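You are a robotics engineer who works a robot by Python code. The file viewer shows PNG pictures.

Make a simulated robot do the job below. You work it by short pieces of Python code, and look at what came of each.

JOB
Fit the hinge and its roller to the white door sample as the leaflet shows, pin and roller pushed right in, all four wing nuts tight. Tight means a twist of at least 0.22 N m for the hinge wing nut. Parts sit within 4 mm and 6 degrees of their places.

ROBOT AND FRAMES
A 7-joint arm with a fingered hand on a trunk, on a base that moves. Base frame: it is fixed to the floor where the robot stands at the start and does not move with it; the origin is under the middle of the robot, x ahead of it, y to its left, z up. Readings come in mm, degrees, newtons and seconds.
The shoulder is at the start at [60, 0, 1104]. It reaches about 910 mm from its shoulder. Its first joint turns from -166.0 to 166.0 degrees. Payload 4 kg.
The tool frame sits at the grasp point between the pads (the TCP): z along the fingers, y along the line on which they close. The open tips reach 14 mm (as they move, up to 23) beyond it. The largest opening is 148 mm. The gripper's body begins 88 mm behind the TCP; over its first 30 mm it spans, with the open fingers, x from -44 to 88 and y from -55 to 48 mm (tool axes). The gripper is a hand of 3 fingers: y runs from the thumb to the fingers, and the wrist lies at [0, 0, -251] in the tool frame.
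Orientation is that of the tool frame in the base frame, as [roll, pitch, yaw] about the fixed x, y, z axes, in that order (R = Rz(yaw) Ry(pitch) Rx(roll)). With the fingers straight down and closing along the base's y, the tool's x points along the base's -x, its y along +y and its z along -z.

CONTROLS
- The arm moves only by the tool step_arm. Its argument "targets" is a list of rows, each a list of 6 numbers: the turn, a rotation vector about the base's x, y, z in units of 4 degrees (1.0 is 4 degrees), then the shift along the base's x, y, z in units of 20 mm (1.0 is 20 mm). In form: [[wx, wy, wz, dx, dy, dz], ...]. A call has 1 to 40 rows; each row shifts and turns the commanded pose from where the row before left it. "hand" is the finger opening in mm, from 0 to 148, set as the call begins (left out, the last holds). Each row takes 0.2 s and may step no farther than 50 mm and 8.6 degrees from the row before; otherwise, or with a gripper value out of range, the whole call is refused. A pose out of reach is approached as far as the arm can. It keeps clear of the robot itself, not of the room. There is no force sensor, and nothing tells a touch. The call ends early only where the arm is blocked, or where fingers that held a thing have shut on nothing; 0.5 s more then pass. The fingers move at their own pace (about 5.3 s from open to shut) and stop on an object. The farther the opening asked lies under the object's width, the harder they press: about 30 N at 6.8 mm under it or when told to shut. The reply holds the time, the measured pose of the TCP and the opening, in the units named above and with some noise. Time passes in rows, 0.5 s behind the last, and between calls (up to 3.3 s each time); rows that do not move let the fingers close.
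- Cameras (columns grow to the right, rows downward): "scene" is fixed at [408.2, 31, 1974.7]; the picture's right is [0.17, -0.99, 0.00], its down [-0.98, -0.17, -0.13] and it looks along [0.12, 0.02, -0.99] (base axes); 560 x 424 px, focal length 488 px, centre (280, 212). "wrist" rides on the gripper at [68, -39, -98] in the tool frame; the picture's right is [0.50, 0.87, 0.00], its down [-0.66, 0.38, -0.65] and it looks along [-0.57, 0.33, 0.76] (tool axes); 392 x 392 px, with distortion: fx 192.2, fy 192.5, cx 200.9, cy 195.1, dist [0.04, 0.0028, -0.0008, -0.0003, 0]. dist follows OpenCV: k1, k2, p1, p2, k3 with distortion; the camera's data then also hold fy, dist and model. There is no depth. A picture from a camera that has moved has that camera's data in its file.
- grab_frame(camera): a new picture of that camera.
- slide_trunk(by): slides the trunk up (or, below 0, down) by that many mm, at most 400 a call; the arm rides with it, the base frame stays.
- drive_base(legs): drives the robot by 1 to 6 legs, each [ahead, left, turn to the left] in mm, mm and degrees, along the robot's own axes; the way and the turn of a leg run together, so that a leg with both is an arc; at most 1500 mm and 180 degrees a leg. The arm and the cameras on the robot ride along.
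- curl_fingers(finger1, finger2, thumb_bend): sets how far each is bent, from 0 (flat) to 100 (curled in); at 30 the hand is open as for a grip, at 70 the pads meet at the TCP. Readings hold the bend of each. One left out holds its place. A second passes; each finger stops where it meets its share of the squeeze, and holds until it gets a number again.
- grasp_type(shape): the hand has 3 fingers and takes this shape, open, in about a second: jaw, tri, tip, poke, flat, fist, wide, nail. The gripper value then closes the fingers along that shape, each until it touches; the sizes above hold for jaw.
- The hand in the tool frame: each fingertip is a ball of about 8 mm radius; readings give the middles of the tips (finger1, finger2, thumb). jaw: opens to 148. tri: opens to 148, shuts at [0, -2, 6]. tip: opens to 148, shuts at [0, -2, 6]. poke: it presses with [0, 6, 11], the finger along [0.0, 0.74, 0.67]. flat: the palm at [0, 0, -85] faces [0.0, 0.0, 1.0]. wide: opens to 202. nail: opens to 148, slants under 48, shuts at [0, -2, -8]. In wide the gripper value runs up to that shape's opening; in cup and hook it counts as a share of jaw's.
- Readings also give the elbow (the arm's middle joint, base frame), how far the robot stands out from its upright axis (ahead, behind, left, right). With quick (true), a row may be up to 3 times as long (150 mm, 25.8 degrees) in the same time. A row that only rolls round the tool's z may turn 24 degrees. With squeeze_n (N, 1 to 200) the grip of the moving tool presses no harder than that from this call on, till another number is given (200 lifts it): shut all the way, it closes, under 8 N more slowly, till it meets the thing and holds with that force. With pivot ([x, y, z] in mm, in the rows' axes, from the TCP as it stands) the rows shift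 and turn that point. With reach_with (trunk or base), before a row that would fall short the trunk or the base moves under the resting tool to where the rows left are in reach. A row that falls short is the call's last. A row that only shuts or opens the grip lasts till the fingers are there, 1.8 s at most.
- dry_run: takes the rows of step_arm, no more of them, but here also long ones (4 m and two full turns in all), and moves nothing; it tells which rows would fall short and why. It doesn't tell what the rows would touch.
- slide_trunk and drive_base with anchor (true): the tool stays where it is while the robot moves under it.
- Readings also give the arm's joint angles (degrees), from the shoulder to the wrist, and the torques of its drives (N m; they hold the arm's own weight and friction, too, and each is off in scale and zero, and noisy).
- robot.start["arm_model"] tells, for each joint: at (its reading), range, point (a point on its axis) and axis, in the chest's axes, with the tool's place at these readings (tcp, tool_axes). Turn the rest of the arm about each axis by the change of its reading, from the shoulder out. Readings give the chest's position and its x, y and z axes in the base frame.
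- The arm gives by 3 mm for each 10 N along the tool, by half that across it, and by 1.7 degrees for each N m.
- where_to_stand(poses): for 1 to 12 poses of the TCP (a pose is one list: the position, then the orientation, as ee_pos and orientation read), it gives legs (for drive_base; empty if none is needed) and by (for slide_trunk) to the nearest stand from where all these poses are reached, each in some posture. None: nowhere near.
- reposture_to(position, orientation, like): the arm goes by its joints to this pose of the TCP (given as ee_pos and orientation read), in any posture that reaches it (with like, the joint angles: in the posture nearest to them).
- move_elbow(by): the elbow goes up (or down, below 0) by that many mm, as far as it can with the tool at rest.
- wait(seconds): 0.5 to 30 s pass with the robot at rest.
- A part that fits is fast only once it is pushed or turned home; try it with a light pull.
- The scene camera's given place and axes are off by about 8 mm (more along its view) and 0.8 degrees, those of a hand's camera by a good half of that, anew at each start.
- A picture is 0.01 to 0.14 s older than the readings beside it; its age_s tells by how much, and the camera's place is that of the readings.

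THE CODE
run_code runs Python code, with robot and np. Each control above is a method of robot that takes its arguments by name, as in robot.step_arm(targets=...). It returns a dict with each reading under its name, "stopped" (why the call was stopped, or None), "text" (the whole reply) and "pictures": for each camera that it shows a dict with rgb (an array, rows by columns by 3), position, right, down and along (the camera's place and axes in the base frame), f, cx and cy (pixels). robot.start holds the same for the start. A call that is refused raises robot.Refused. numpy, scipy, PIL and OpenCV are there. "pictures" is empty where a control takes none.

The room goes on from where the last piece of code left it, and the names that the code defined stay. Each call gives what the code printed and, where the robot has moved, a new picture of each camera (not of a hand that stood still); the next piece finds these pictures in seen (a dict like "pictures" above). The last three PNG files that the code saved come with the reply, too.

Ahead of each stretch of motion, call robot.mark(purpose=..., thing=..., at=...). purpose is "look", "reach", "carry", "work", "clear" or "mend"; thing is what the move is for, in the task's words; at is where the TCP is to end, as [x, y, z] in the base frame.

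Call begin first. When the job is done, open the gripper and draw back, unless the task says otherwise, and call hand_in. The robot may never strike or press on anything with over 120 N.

Request:
begin()

```text
The code runs in /workdir/runs/start0.
time: 0.0
ee_pos: [285.2, -194.1, 1218.0]
orientation: [-180.0, 0.1, -180.0]
finger_gap: 147.9
shape: jaw
bend: [30.0, 30.0, 30.0]
fingertips: [[71.4, 41.1, 5.9], [-71.6, 40.9, 6.5], [0.8, -81.4, 5.6]]
joint angles: [-14.6, -16.4, -42.8, 102.4, -11.0, 89.7, -116.9]
joint torques: [0.21, -1.61, 2.02, -8.14, -0.06, 0.01, -0.11]
elbow: [-2.8, -38.6, 1433.0]
trunk travel left (down, up): [-539.0, 51.0]
robot x, y, heading: [3.9, 1.9, 0.0]
stands out: [367.0, 285.0, 324.0, 285.0]
chest position: [0.1, 0.4, 1102.5]
chest axes: [[1.0, 0.0, 0.0], [0.0, 1.0, 0.0], [0.0, 0.0, 1.0]]
at 0 s; pictures: scene, wrist
```

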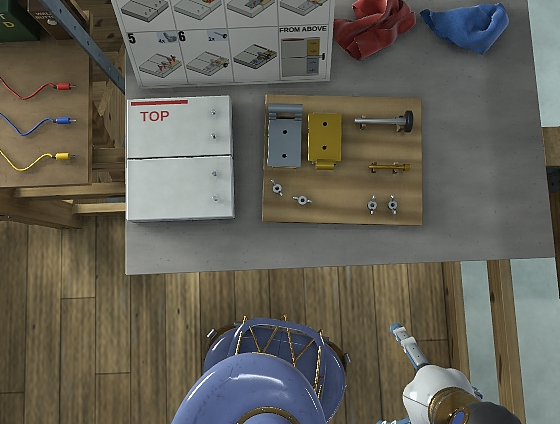

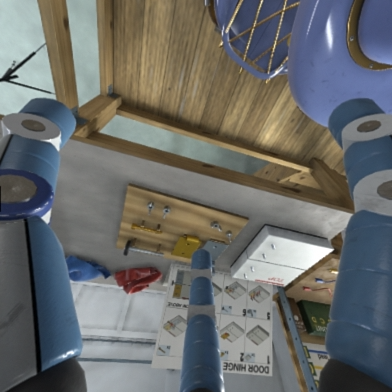

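```python
from PIL import Image
import cv2
print(robot.start.keys())
print(robot.start['text'])
print(robot.start['arm_model'])
for k,p in robot.start['pictures'].items():
    print(k,{a:(b if a!='rgb' else b.shape) for a,b in p.items()})
S=robot.start['pictures']['scene']; W=robot.start['pictures']['wrist']
def crop(p,box,sc,name):
    im=Image.fromarray(p['rgb'] if isinstance(p,dict) else p).crop(box); im=im.resize((int(im.width*sc),int(im.height*sc)),Image.BICUBIC); im.save(name)
crop(S,(110,0,350,100),5,'a.png')
crop(S,(250,85,435,235),6,'b.png')
crop(W,(140,250,290,385),7,'c.png')
```

```text
dict_keys(['stopped', 'text', 'time', 'ee_pos', 'orientation', 'finger_gap', 'shape', 'bend', 'fingertips', 'joint angles', 'joint torques', 'elbow', 'trunk travel left (down, up)', 'robot x, y, heading', 'stands out', 'chest position', 'chest axes', 'pictures', 'arm_model'])
time: 0.0
ee_pos: [285.2, -194.1, 1218.0]
orientation: [-180.0, 0.1, -180.0]
finger_gap: 147.9
shape: jaw
bend: [30.0, 30.0, 30.0]
fingertips: [[71.4, 41.1, 5.9], [-71.6, 40.9, 6.5], [0.8, -81.4, 5.6]]
joint angles: [-14.6, -16.4, -42.8, 102.4, -11.0, 89.7, -116.9]
joint torques: [0.21, -1.61, 2.02, -8.14, -0.06, 0.01, -0.11]
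elbow: [-2.8, -38.6, 1433.0]
trunk travel left (down, up): [-539.0, 51.0]
robot x, y, heading: [3.9, 1.9, 0.0]
stands out: [367.0, 285.0, 324.0, 285.0]
chest position: [0.1, 0.4, 1102.5]
chest axes: [[1.0, 0.0, 0.0], [0.0, 1.0, 0.0], [0.0, 0.0, 1.0]]
{'at': [-14.6, -16.35, -42.77, 102.42, -11.02, 89.74, -116.93], 'range': [[-164.0, 164.0], [-84.0, 118.0], [-147.0, 147.0], [2.0, 147.0], [-164.0, 164.0], [-115.0, 115.0], [-172.0, 172.0]], 'point': [[60.0, 0.0, -161.7], [60.0, 0.0, 0.2], [32.5, -7.2, 97.1], [-0.5, -41.4, 330.7], [88.7, -94.6, 366.1], [284.7, -194.3, 365.1], [284.7, -194.2, 295.1]], 'axis': [[0.0, 0.0, -1.0], [-0.2521, 0.9677, 0.0], [-0.2724, -0.071, 0.9596], [0.4455, 0.8746, 0.1912], [0.8915, -0.4531, -0.0045], [0.4531, 0.8915, 0.0], [0.0, 0.0, -1.0]], 'slides': [False, False, False, False, False, False, False], 'tcp': [284.7, -194.2, 114.4], 'tool_axes': [[-1.0, 0.0002, 0.0], [0.0002, 1.0, 0.0], [0.0, 0.0, -1.0]]}
scene {'position': array([ 408.2,   31. , 1974.7]), 'right': array([ 0.1684, -0.9857,  0.    ]), 'down': array([-0.9778, -0.1671, -0.1268]), 'along': array([ 0.125 ,  0.0214, -0.9919]), 'f': 488.0, 'cx': 280.0, 'cy': 212.0, 'age_s': 0.031, 'rgb': (424, 560, 3)}
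wrist {'position': array([ 218.3, -233.1, 1316.8]), 'right': array([-5.005e-01,  8.657e-01,  4.000e-04]), 'down': array([0.6554, 0.3786, 0.6534]), 'along': array([ 0.5656,  0.3273, -0.7569]), 'f': 192.2, 'cx': 200.9, 'cy': 195.1, 'fy': 192.5, 'dist': array([ 0.04  ,  0.0028, -0.0008, -0.0003,  0.    ]), 'model': 'radial', 'age_s': 0.02, 'rgb': (392, 392, 3)}
at 0 s; pictures: a.png, b.png, c.png
```

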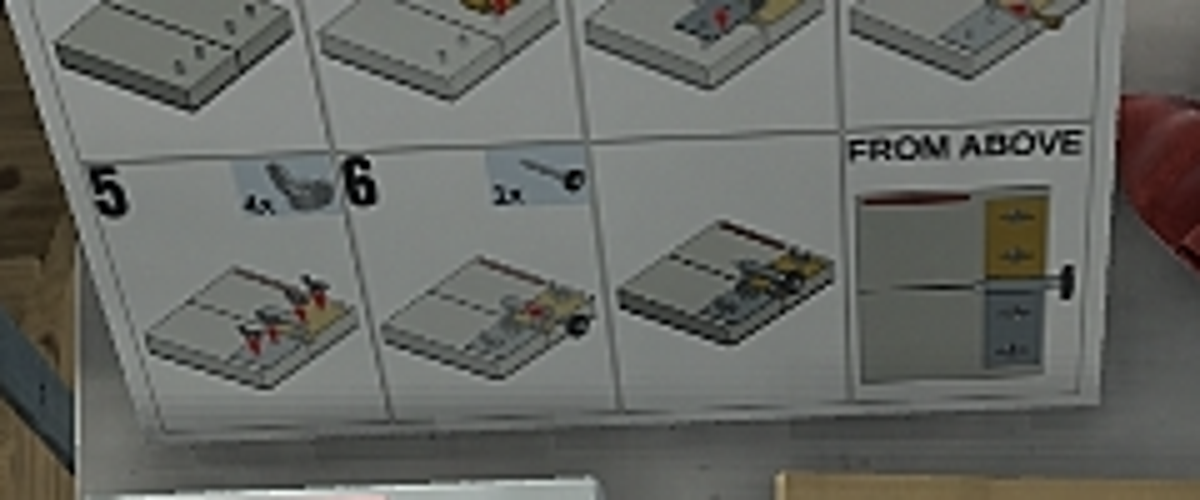

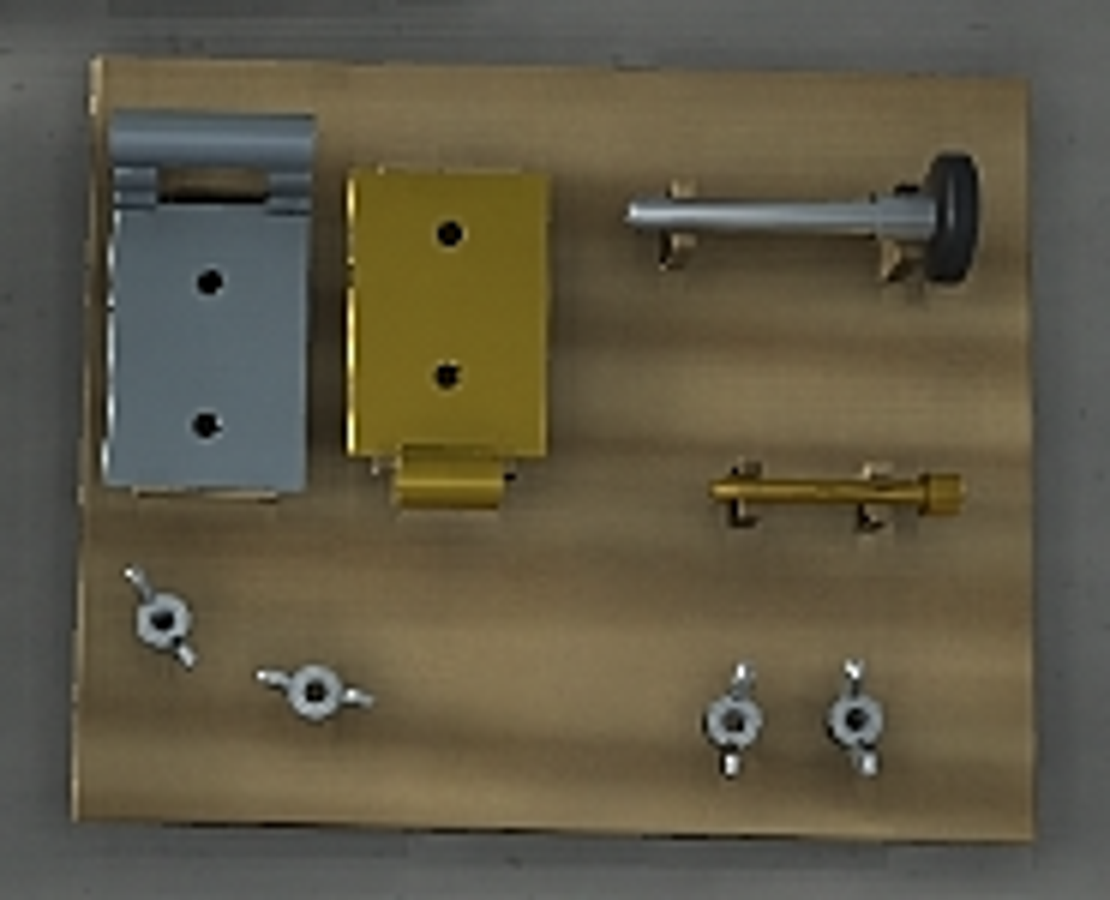

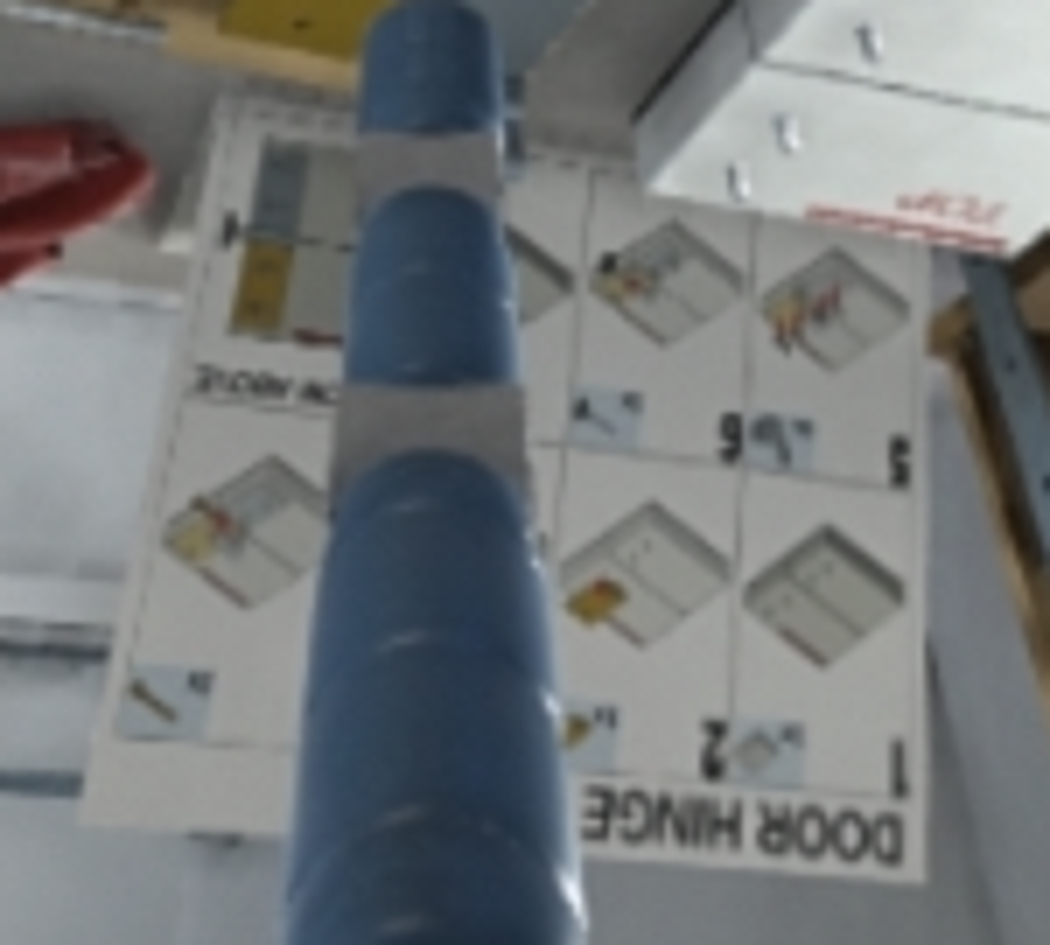

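```python
from scipy.spatial.transform import Rotation as Rot
def grab(cam,n=6):
    ps=[robot.grab_frame(camera=cam)['pictures'][cam] for i in range(n)]
    p=dict(ps[-1]); p['rgb']=np.clip(np.mean([q['rgb'].astype(float) for q in ps],0)+.5,0,255).astype(np.uint8)
    for k in ['position','right','down','along']: p[k]=np.mean([q[k] for q in ps],0)
    return p
def KD(p):
    K=np.array([[p['f'],0,p['cx']],[0,p.get('fy',p['f']),p['cy']],[0,0,1.]]); return K,np.array(p.get('dist',np.zeros(5)),float)
def camR(p):
    R=np.array([p['right'],p['down'],p['along']]).T
    u,s,vt=np.linalg.svd(R); return u@vt
def ray(p,uv):
    K,D=KD(p); x=cv2.undistortPoints(np.array([[uv]],float),K,D)[0,0]
    d=camR(p)@np.array([x[0],x[1],1]); return np.array(p['position'],float),d/np.linalg.norm(d)
def atz(p,uv,z):
    o,d=ray(p,uv); return o+d*(z-o[2])/d[2]
def proj(p,X):
    K,D=KD(p); X=np.atleast_2d(np.array(X,float)); c=(X-p['position'])@camR(p)
    return cv2.projectPoints(c,np.zeros(3),np.zeros(3),K,D)[0][:,0]
def tri(obs):
    A=np.zeros((3,3));b=np.zeros(3);rs=[]
    for p,uv in obs:
        o,d=ray(p,uv);M=np.eye(3)-np.outer(d,d);A+=M;b+=M@o;rs.append((o,M))
    X=np.linalg.solve(A,b);return X.round(1),[round(float(np.linalg.norm(M@(X-o))),1) for o,M in rs]
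np.set_printoptions(suppress=True,precision=2,linewidth=150)
import time
t=time.time()
S0=grab('scene',10);W0=grab('wrist',10)
print(time.time()-t, robot.grab_frame(camera='scene')['text'])
crop(S0,(115,85,255,235),7,'a.png')
crop(W0,(105,170,345,300),6,'b.png')
crop(S0,(255,90,435,230),7,'c.png')
```

```text
4.714988946914673 taken
at 0 s; pictures: a.png, b.png, c.png
```

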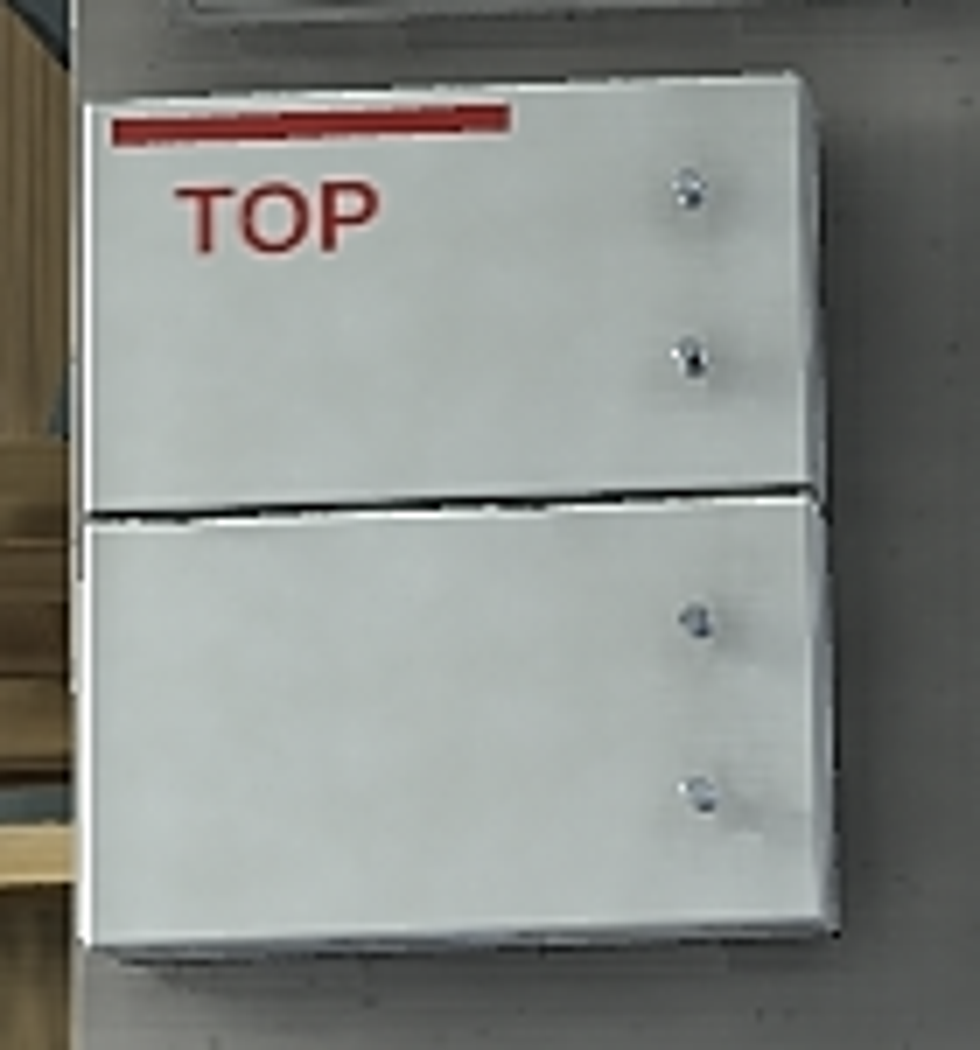

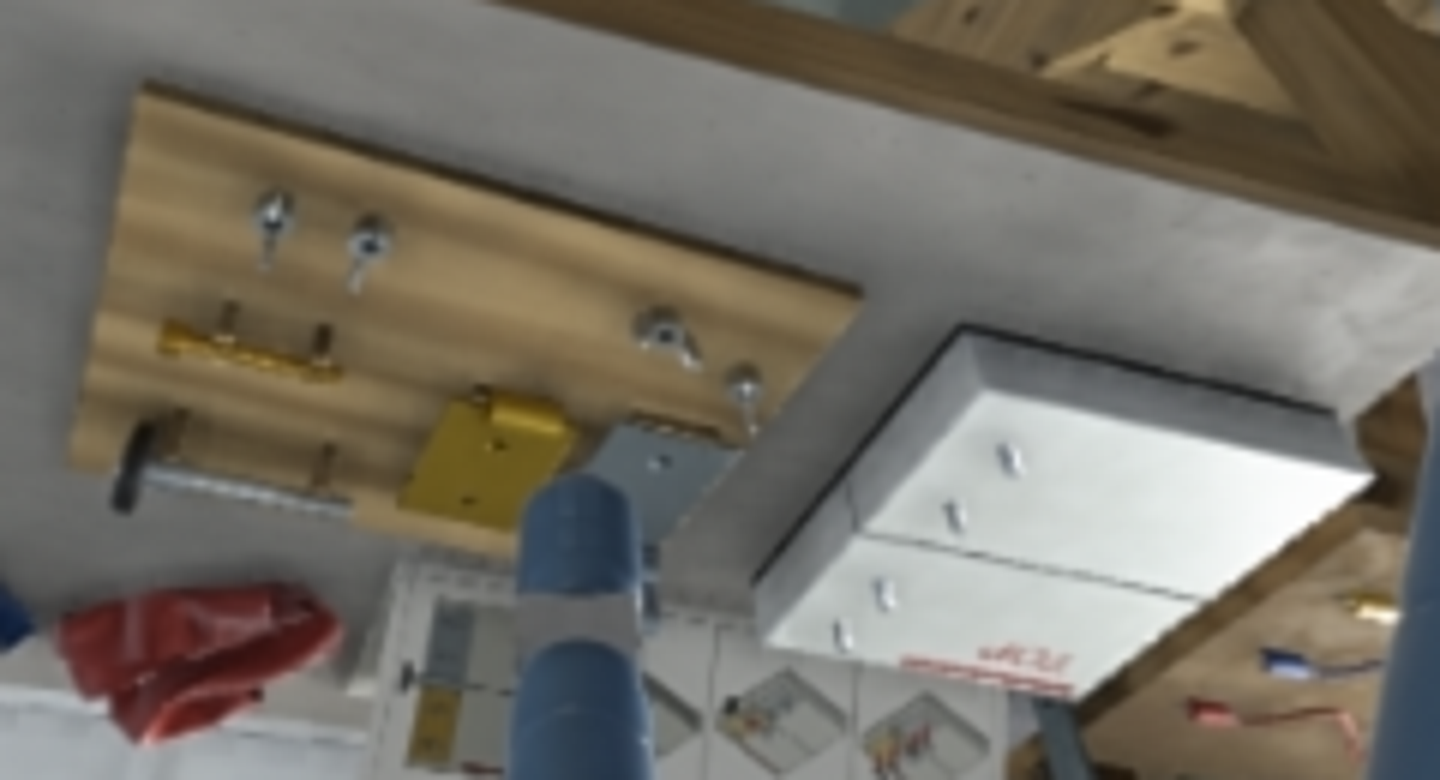

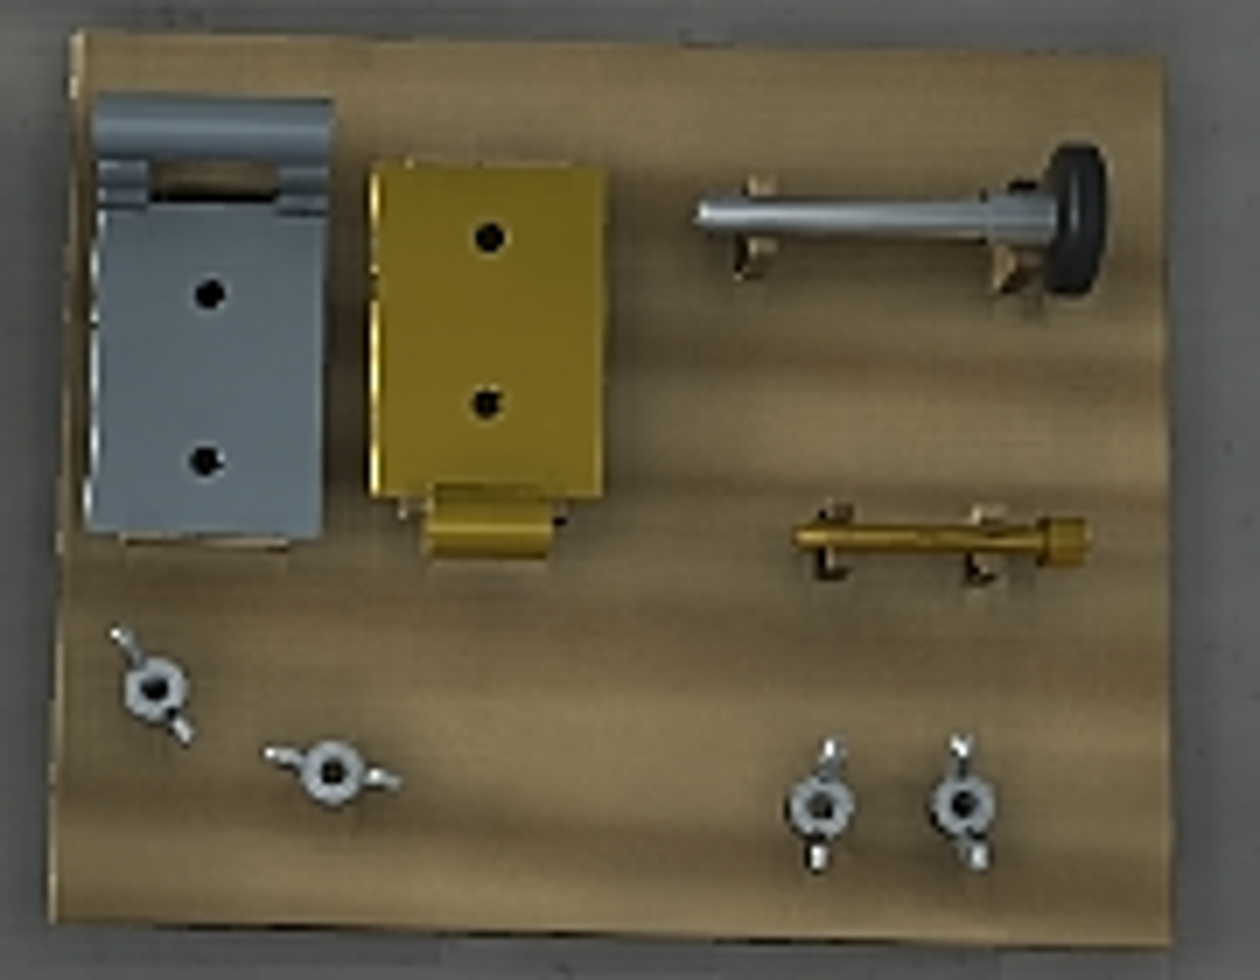

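```python
def U(box,sc): return lambda x,y:(box[0]+x/sc-.5,box[1]+y/sc-.5)
a=U((115,85),7);b=U((105,170),6);c=U((255,90),7)
pts={'board_nr':(c(1171,945),b(140,92)),'board_nl':(c(52,921),b(862,298)),'board_fr':(c(1166,58),b(68,468)),
'nutR':(c(963,804),b(272,218)),'nutR2':(c(821,807),b(369,246)),'nutL2':(c(333,772),b(663,333)),'nutL':(c(155,689),b(745,388)),
'yh1':(c(489,237),b(467,500)),'yh2':(c(486,403),b(499,445)),'gh2':(c(205,461),b(660,461)),
'y_fr':(c(607,169),b(397,505)),'pinhead':(c(1088,542),b(162,336)),'pintip':(c(794,537),b(341,375)),'rolltip':(c(696,212),b(353,510)),'wheel':(c(1078,220),b(133,468)),
'door_nr':(a(822,915),b(986,390)),'door_nl':(a(84,942),b(1375,476)),'door_fr':(a(797,73),b(764,641)),'door_fl':(a(85,103),b(1068,705)),
'door_nr_bot':(a(840,935),b(964,328)),
's1':(a(685,186),b(843,645)),'s2':(a(686,354),b(886,603)),'s3':(a(692,618),b(957,523)),'s4':(a(695,791),b(1014,468))}
for k,(s,w) in pts.items(): print(k,tri([(S0,s),(W0,w)]))
```

```text
board_nr (array([ 561.7, -245.5,  941.2]), [3.2, 3.2])
board_nl (array([510.4,  89.5, 943.6]), [2.8, 2.8])
board_fr (array([ 837.4, -204.9,  944.7]), [4.4, 4.4])
nutR (array([ 591.8, -175.3,  952.2]), [2.9, 2.9])
nutR2 (array([ 582.8, -132.7,  956.2]), [2.8, 2.8])
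nutL2 (array([568.4,  13.3, 954.9]), [2.6, 2.6])
nutL (array([583.8,  71.1, 955. ]), [3.4, 3.4])
yh1 (array([740.5,  -6.1, 956.3]), [3.2, 3.2])
yh2 (array([689. , -13.4, 954.3]), [3.4, 3.4])
gh2 (array([656.3,  67.7, 955.8]), [2.8, 2.8])
y_fr (array([768.2, -37.6, 954.3]), [4.4, 4.4])
pinhead (array([ 673.7, -196.4,  967.8]), [4.5, 4.5])
pintip (array([ 661.5, -111.5,  965.2]), [2.5, 2.5])
rolltip (array([753.2, -65.9, 974.1]), [3.1, 3.1])
wheel (array([ 769.6, -178.8,  975.9]), [3.8, 3.8])
door_nr (array([507.4, 151.5, 976.2]), [4.1, 4.1])
door_nl (array([462. , 363.7, 976.1]), [4.8, 4.8])
door_fr (array([760.5, 206.5, 974.7]), [4.4, 4.4])
door_fl (array([714.7, 413. , 981.8]), [1.1, 1.1])
door_nr_bot (array([506.1, 149.1, 940.2]), [4.0, 4.0])
s1 (array([715.6, 229.5, 990.2]), [3.3, 3.3])
s2 (array([664.8, 219.5, 990.5]), [3.2, 3.2])
s3 (array([587.5, 203.3, 986.9]), [3.0, 3.0])
s4 (array([536.4, 193. , 987.4]), [3.6, 3.6])
at 0 s; pictures: none, as the robot has not moved
```

```python
for uv in [(126,274),(280,267.5),(555,256)]: print('edge',atz(S0,uv,937))
for uv in [(140,86),(330,80)]: print('leaflet bottom',atz(S0,uv,945))
sa=U((110,0),5); wc=U((140,250),7)
print('5',tri([(S0,sa(108,192)),(W0,wc(900,462))]),'6',tri([(S0,sa(360,180)),(W0,wc(732,438))]))
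for z in (100,200,300): print('base front',atz(S0,(277,315),z),'stretcher',atz(W0,(125,107),z),atz(W0,(312,165),z))
P=[[720,-10,965,180,0,180],[720,230,1000,180,0,180],[536,193,1000,180,0,180],[768,-170,985,180,0,180],[590,-175,960,180,0,180],[768,-170,1060,180,0,180],[720,230,1080,180,0,180]]
print(robot.where_to_stand(poses=P)['text'])
crop(W0,(0,0,392,392),3,'a.png'); crop(S0,(160,260,560,424),3,'b.png')
```

```text
edge [354.28 351.38 937.  ]
edge [422.42  33.45 937.  ]
edge [ 544.46 -536.95  937.  ]
leaflet bottom [761.52 403.83 945.  ]
leaflet bottom [845.54  -6.02 945.  ]
5 (array([ 817.5,  406. , 1050.8]), [3.8, 3.8]) 6 (array([ 839.6,  308.2, 1050.3]), [4.1, 4.1])
base front [256.54  16.6  100.  ] stretcher [ 756.39 -441.18  100.  ] [472.94 849.25 100.  ]
base front [264.63  17.37 200.  ] stretcher [ 712.17 -424.08  200.  ] [452.01 760.3  200.  ]
base front [272.72  18.13 300.  ] stretcher [ 667.94 -406.98  300.  ] [431.09 671.35 300.  ]
legs: [[300.0, 0.0, 0.0]]
by: -100.0
at 0 s; pictures: scene, wrist, a.png, b.png
```

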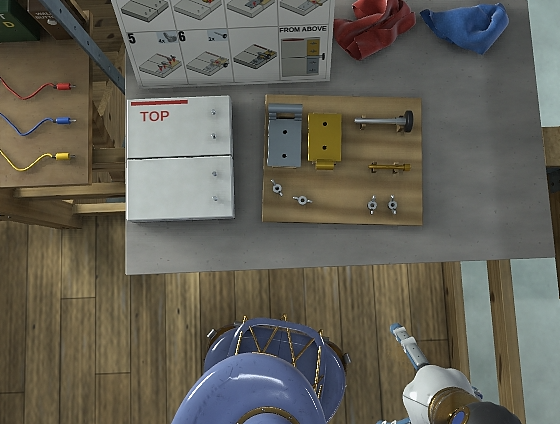

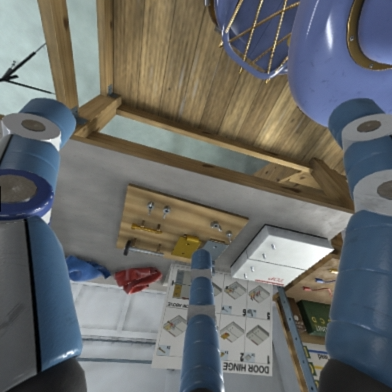

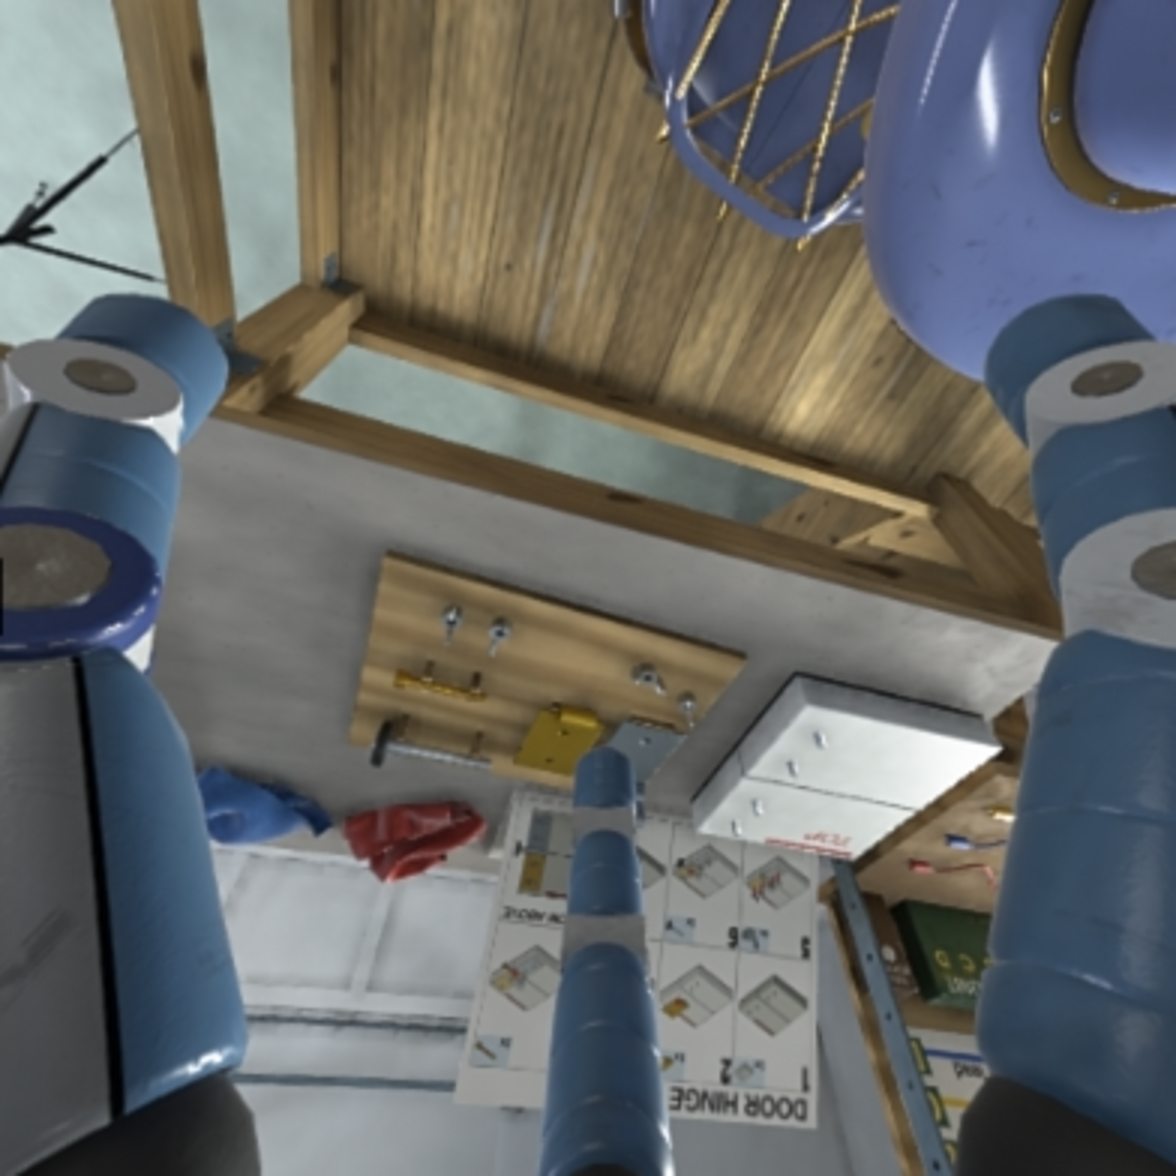

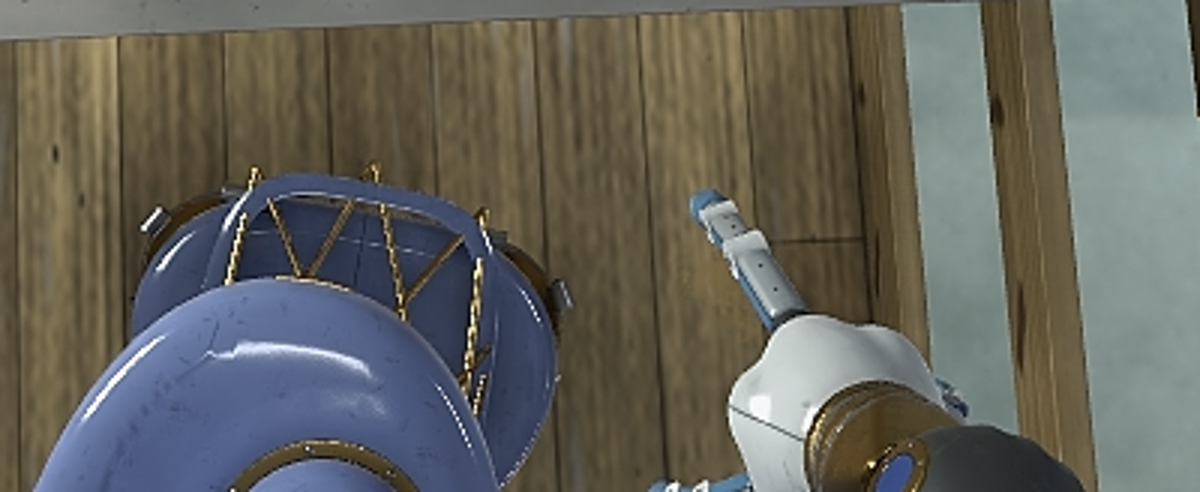

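```python
for i in range(4):
    r=robot.grab_frame(camera='wrist'); p=r['pictures']['wrist']; print(list(r.keys()),p['position'],np.round(p['along'],4).tolist(),p['age_s'])
print(np.abs(p['rgb'].astype(float)-W0['rgb']).mean())
# trunk outline
for z in (750,800,850,900):
    s=[np.hypot(*(atz(S0,uv,z)[:2]-[60,0])) for uv in [(257,352),(213,367),(310,378),(175,420),(330,420)]]
    w=[np.hypot(*(atz(W0,uv,z)[:2]-[60,0])) for uv in [(288,60),(293,92),(310,115),(325,125)]]
    print(z,np.round(s),np.round(w))
for uv in [(130,155),(230,181),(330,207)]: print(atz(W0,uv,937))
for z in (850,880,900): print([atz(W0,uv,z) for uv in [(130,142),(230,168)]])
```

```text
['stopped', 'text', 'taken', 'pictures'] [ 218.3 -233.1 1316.8] [0.5656, 0.3273, -0.7569] 0.02
['stopped', 'text', 'taken', 'pictures'] [ 218.3 -233.1 1316.8] [0.5656, 0.3273, -0.7569] 0.02
['stopped', 'text', 'taken', 'pictures'] [ 218.3 -233.1 1316.8] [0.5656, 0.3273, -0.7569] 0.02
['stopped', 'text', 'taken', 'pictures'] [ 218.3 -233.1 1316.8] [0.5656, 0.3273, -0.7569] 0.02
9.173575680272108
750 [163. 184. 141. 224. 148.] [112. 158. 213. 254.]
800 [170. 186. 147. 214. 144.] [121. 153. 195. 226.]
850 [177. 188. 153. 206. 141.] [132. 153. 180. 202.]
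900 [185. 191. 159. 198. 141.] [145. 156. 170. 183.]
[ 479.45 -261.95  937.  ]
[426.9  -29.88 937.  ]
[364.13 255.45 937.  ]
[array([ 502.42, -279.27,  850.  ]), array([437.14, -10.35, 850.  ])]
[array([ 484.16, -276.3 ,  880.  ]), array([423.07, -24.67, 880.  ])]
[array([ 471.99, -274.33,  900.  ]), array([413.7 , -34.21, 900.  ])]
at 0 s; pictures: none, as the robot has not moved
```

```python
LOG=[]
def show(r,keys=('time','ee_pos','orientation','finger_gap','bend','fingertips','joint angles','joint torques','stopped')):
    print(' | '.join(f"{k}:{np.round(r[k],2).tolist() if isinstance(r[k],(list,np.ndarray)) else r[k]}" for k in keys if k in r))
def Rof(o): return Rot.from_euler('xyz',o,degrees=True).as_matrix()
def Rdown(yaw): return Rof([180,0,yaw])
robot.mark(purpose='reach',thing='yellow hinge leaf',at=[420,-194,1218])
r=robot.drive_base(legs=[[135,0,0]]); last=r; LOG.append(r)
print(r['text'])
W1=grab('wrist')
```

```text
time: 1.6
ee_pos: [418.3, -194.5, 1218.2]
orientation: [-180.0, 0.1, 179.9]
finger_gap: 147.9
shape: jaw
bend: [30.0, 30.0, 30.0]
fingertips: [[71.4, 41.1, 5.9], [-71.6, 40.9, 6.5], [0.8, -81.4, 5.6]]
joint angles: [-14.6, -16.3, -42.8, 102.4, -11.0, 89.8, -116.9]
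joint torques: [0.52, -1.36, 2.3, -7.71, -0.06, -0.06, -0.06]
elbow: [135.2, -41.1, 1434.4]
trunk travel left (down, up): [-539.0, 51.0]
robot x, y, heading: [131.7, -1.2, -0.2]
stands out: [366.0, 297.0, 324.0, 285.0]
chest position: [133.2, -0.6, 1103.1]
chest axes: [[1.0, -0.0015, 0.0009], [0.0015, 1.0, 0.0], [-0.0009, 0.0, 1.0]]
at 2 s; pictures: scene, wrist
```

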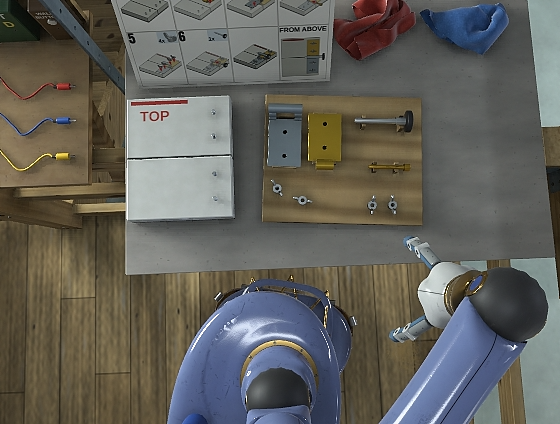

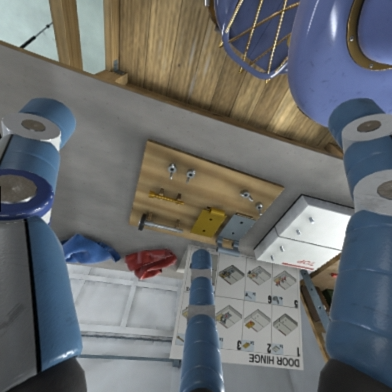

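```python
from scipy.spatial.transform import Slerp
cmd={'p':np.array(last['ee_pos'],float),'R':Rof(last['orientation'])}
def rows_for(way,v=30,w=7.5,p0=None,R0=None):
    p=cmd['p'].copy() if p0 is None else np.array(p0,float);R=cmd['R'].copy() if R0 is None else R0;rows=[]
    for wp in way:
        q=np.array(wp[0],float);Q=R if wp[1] is None else wp[1]; vv=wp[2] if len(wp)>2 else v; ww=wp[3] if len(wp)>3 else w
        rv=Rot.from_matrix(Q@R.T).as_rotvec(degrees=True);d=q-p
        n=max(1,int(np.ceil(max(np.linalg.norm(d)/vv,np.linalg.norm(rv)/ww)-1e-6)))
        rows+= [list(map(float,np.r_[rv/n/4,d/n/20]))]*n; p=q;R=Q
    return rows,p,R
def go(way,v=30,w=7.5,pre=0,post=0,quiet=False,**kw):
    global last
    rows,p,R=rows_for(way,v,w); rows=[[0.]*6]*pre+rows+[[0.]*6]*post
    r=robot.step_arm(targets=rows,**kw); cmd['p']=p;cmd['R']=R; last=r; r['cmd']=(p.copy(),R.copy()); LOG.append(r)
    if not quiet:
        show(r); print('  err',np.array(r['ee_pos'])-p,Rot.from_matrix(Rof(r['orientation'])@R.T).as_rotvec(degrees=True))
    if r['stopped']: print(r['text'])
    return r
def dry(way,v=30,w=7.5):
    rows,p,R=rows_for(way,v,w); print(robot.dry_run(targets=rows)['text'])
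PIC={'W0':W0,'W1':W1}
W0['r']=robot.start;W1['r']=last
def snap(name,n=8):
    p=grab('wrist',n); p['r']=last; PIC[name]=p; return p
dry([([640,-110,1075],Rdown(175)),([715,-10,1020],Rdown(160)),([715,-10,966],Rdown(160))])
robot.mark(purpose='reach',thing='yellow hinge leaf',at=[640,-110,1075])
r=go([([640,-110,1075],Rdown(175))],v=35)
print(r['text'],r['pictures'].keys())
W2=snap('W2'); crop(W2,(0,0,392,392),3,'a.png')
```

```text
every row is in reach
fingertips at the last pose, as now bent (base frame): [[663.0, 52.0, 960.0], [797.0, 3.0, 960.0], [688.0, -88.0, 960.0]]
time:3.7 | ee_pos:[641.4, -110.3, 1072.8] | orientation:[179.9, -0.4, 175.0] | finger_gap:147.9 | bend:[30.0, 30.0, 30.0] | fingertips:[[71.4, 41.1, 5.9], [-71.6, 40.9, 6.5], [0.8, -81.4, 5.6]] | joint angles:[-14.6, 23.3, -37.4, 91.7, 14.8, 70.4, -110.9] | joint torques:[0.19, -12.45, -1.99, -7.99, 0.02, 0.01, -0.15] | stopped:None
  err [ 1.4 -0.3 -2.2] [ 0.13  0.39 -0.  ]
time: 3.7
ee_pos: [641.4, -110.3, 1072.8]
orientation: [179.9, -0.4, 175.0]
finger_gap: 147.9
shape: jaw
bend: [30.0, 30.0, 30.0]
fingertips: [[71.4, 41.1, 5.9], [-71.6, 40.9, 6.5], [0.8, -81.4, 5.6]]
joint angles: [-14.6, 23.3, -37.4, 91.7, 14.8, 70.4, -110.9]
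joint torques: [0.19, -12.45, -1.99, -7.99, 0.02, 0.01, -0.15]
elbow: [354.9, 18.5, 1401.9]
joints allow a turn about the tool's z of: [320.0, -70.0]
trunk travel left (down, up): [-539.0, 51.0]
robot x, y, heading: [131.5, -1.2, -0.2]
stands out: [593.0, 298.0, 324.0, 261.0]
chest position: [133.7, -0.6, 1103.1]
chest axes: [[1.0, -0.0015, 0.0002], [0.0015, 1.0, 0.0], [-0.0002, 0.0, 1.0]] dict_keys([])
at 4 s; pictures: scene, wrist, a.png
```

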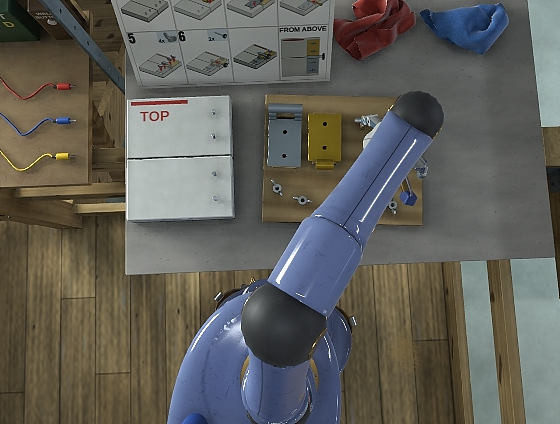

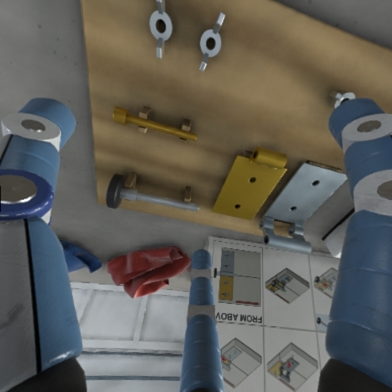

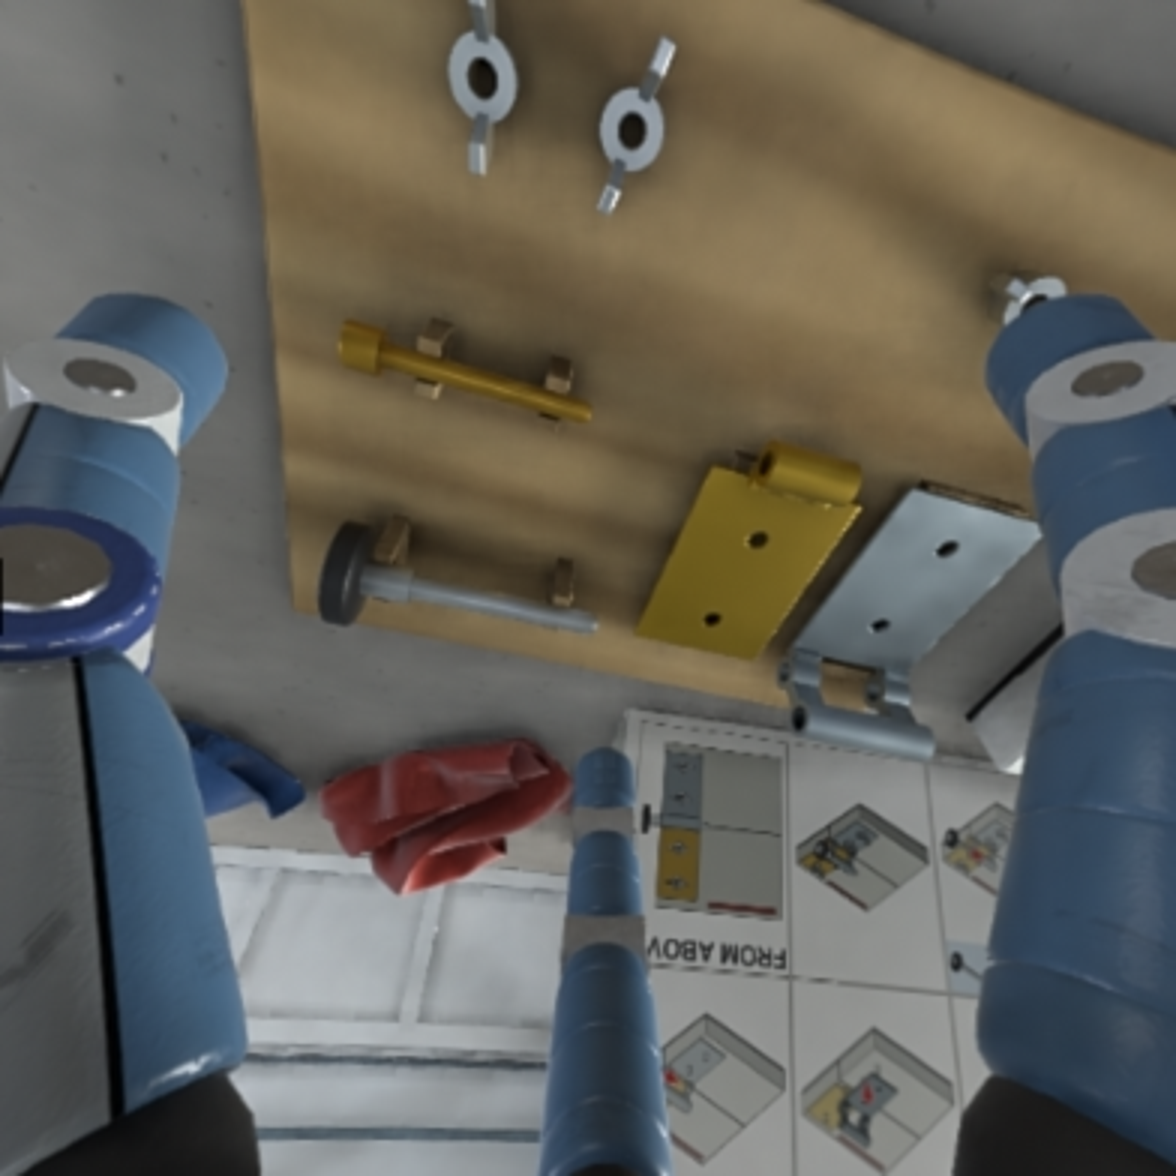

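```python
def crop(p,box,sc,name,gam=None,rot=False):
    a=p['rgb'] if isinstance(p,dict) else p
    im=Image.fromarray(a).crop(box); im=im.resize((int(im.width*sc),int(im.height*sc)),Image.LANCZOS)
    if gam: im=Image.fromarray((255*(np.array(im)/255.)**gam).astype(np.uint8))
    if rot: im=im.rotate(180)
    im.save(name)
crop(W2,(205,140,355,260),9,'a.png',0.8)
crop(W2,(95,0,235,215),6,'b.png',0.8)
crop(W1,(120,135,350,275),6,'c.png',0.8)
```

```text
at 4 s; pictures: a.png, b.png, c.png
```

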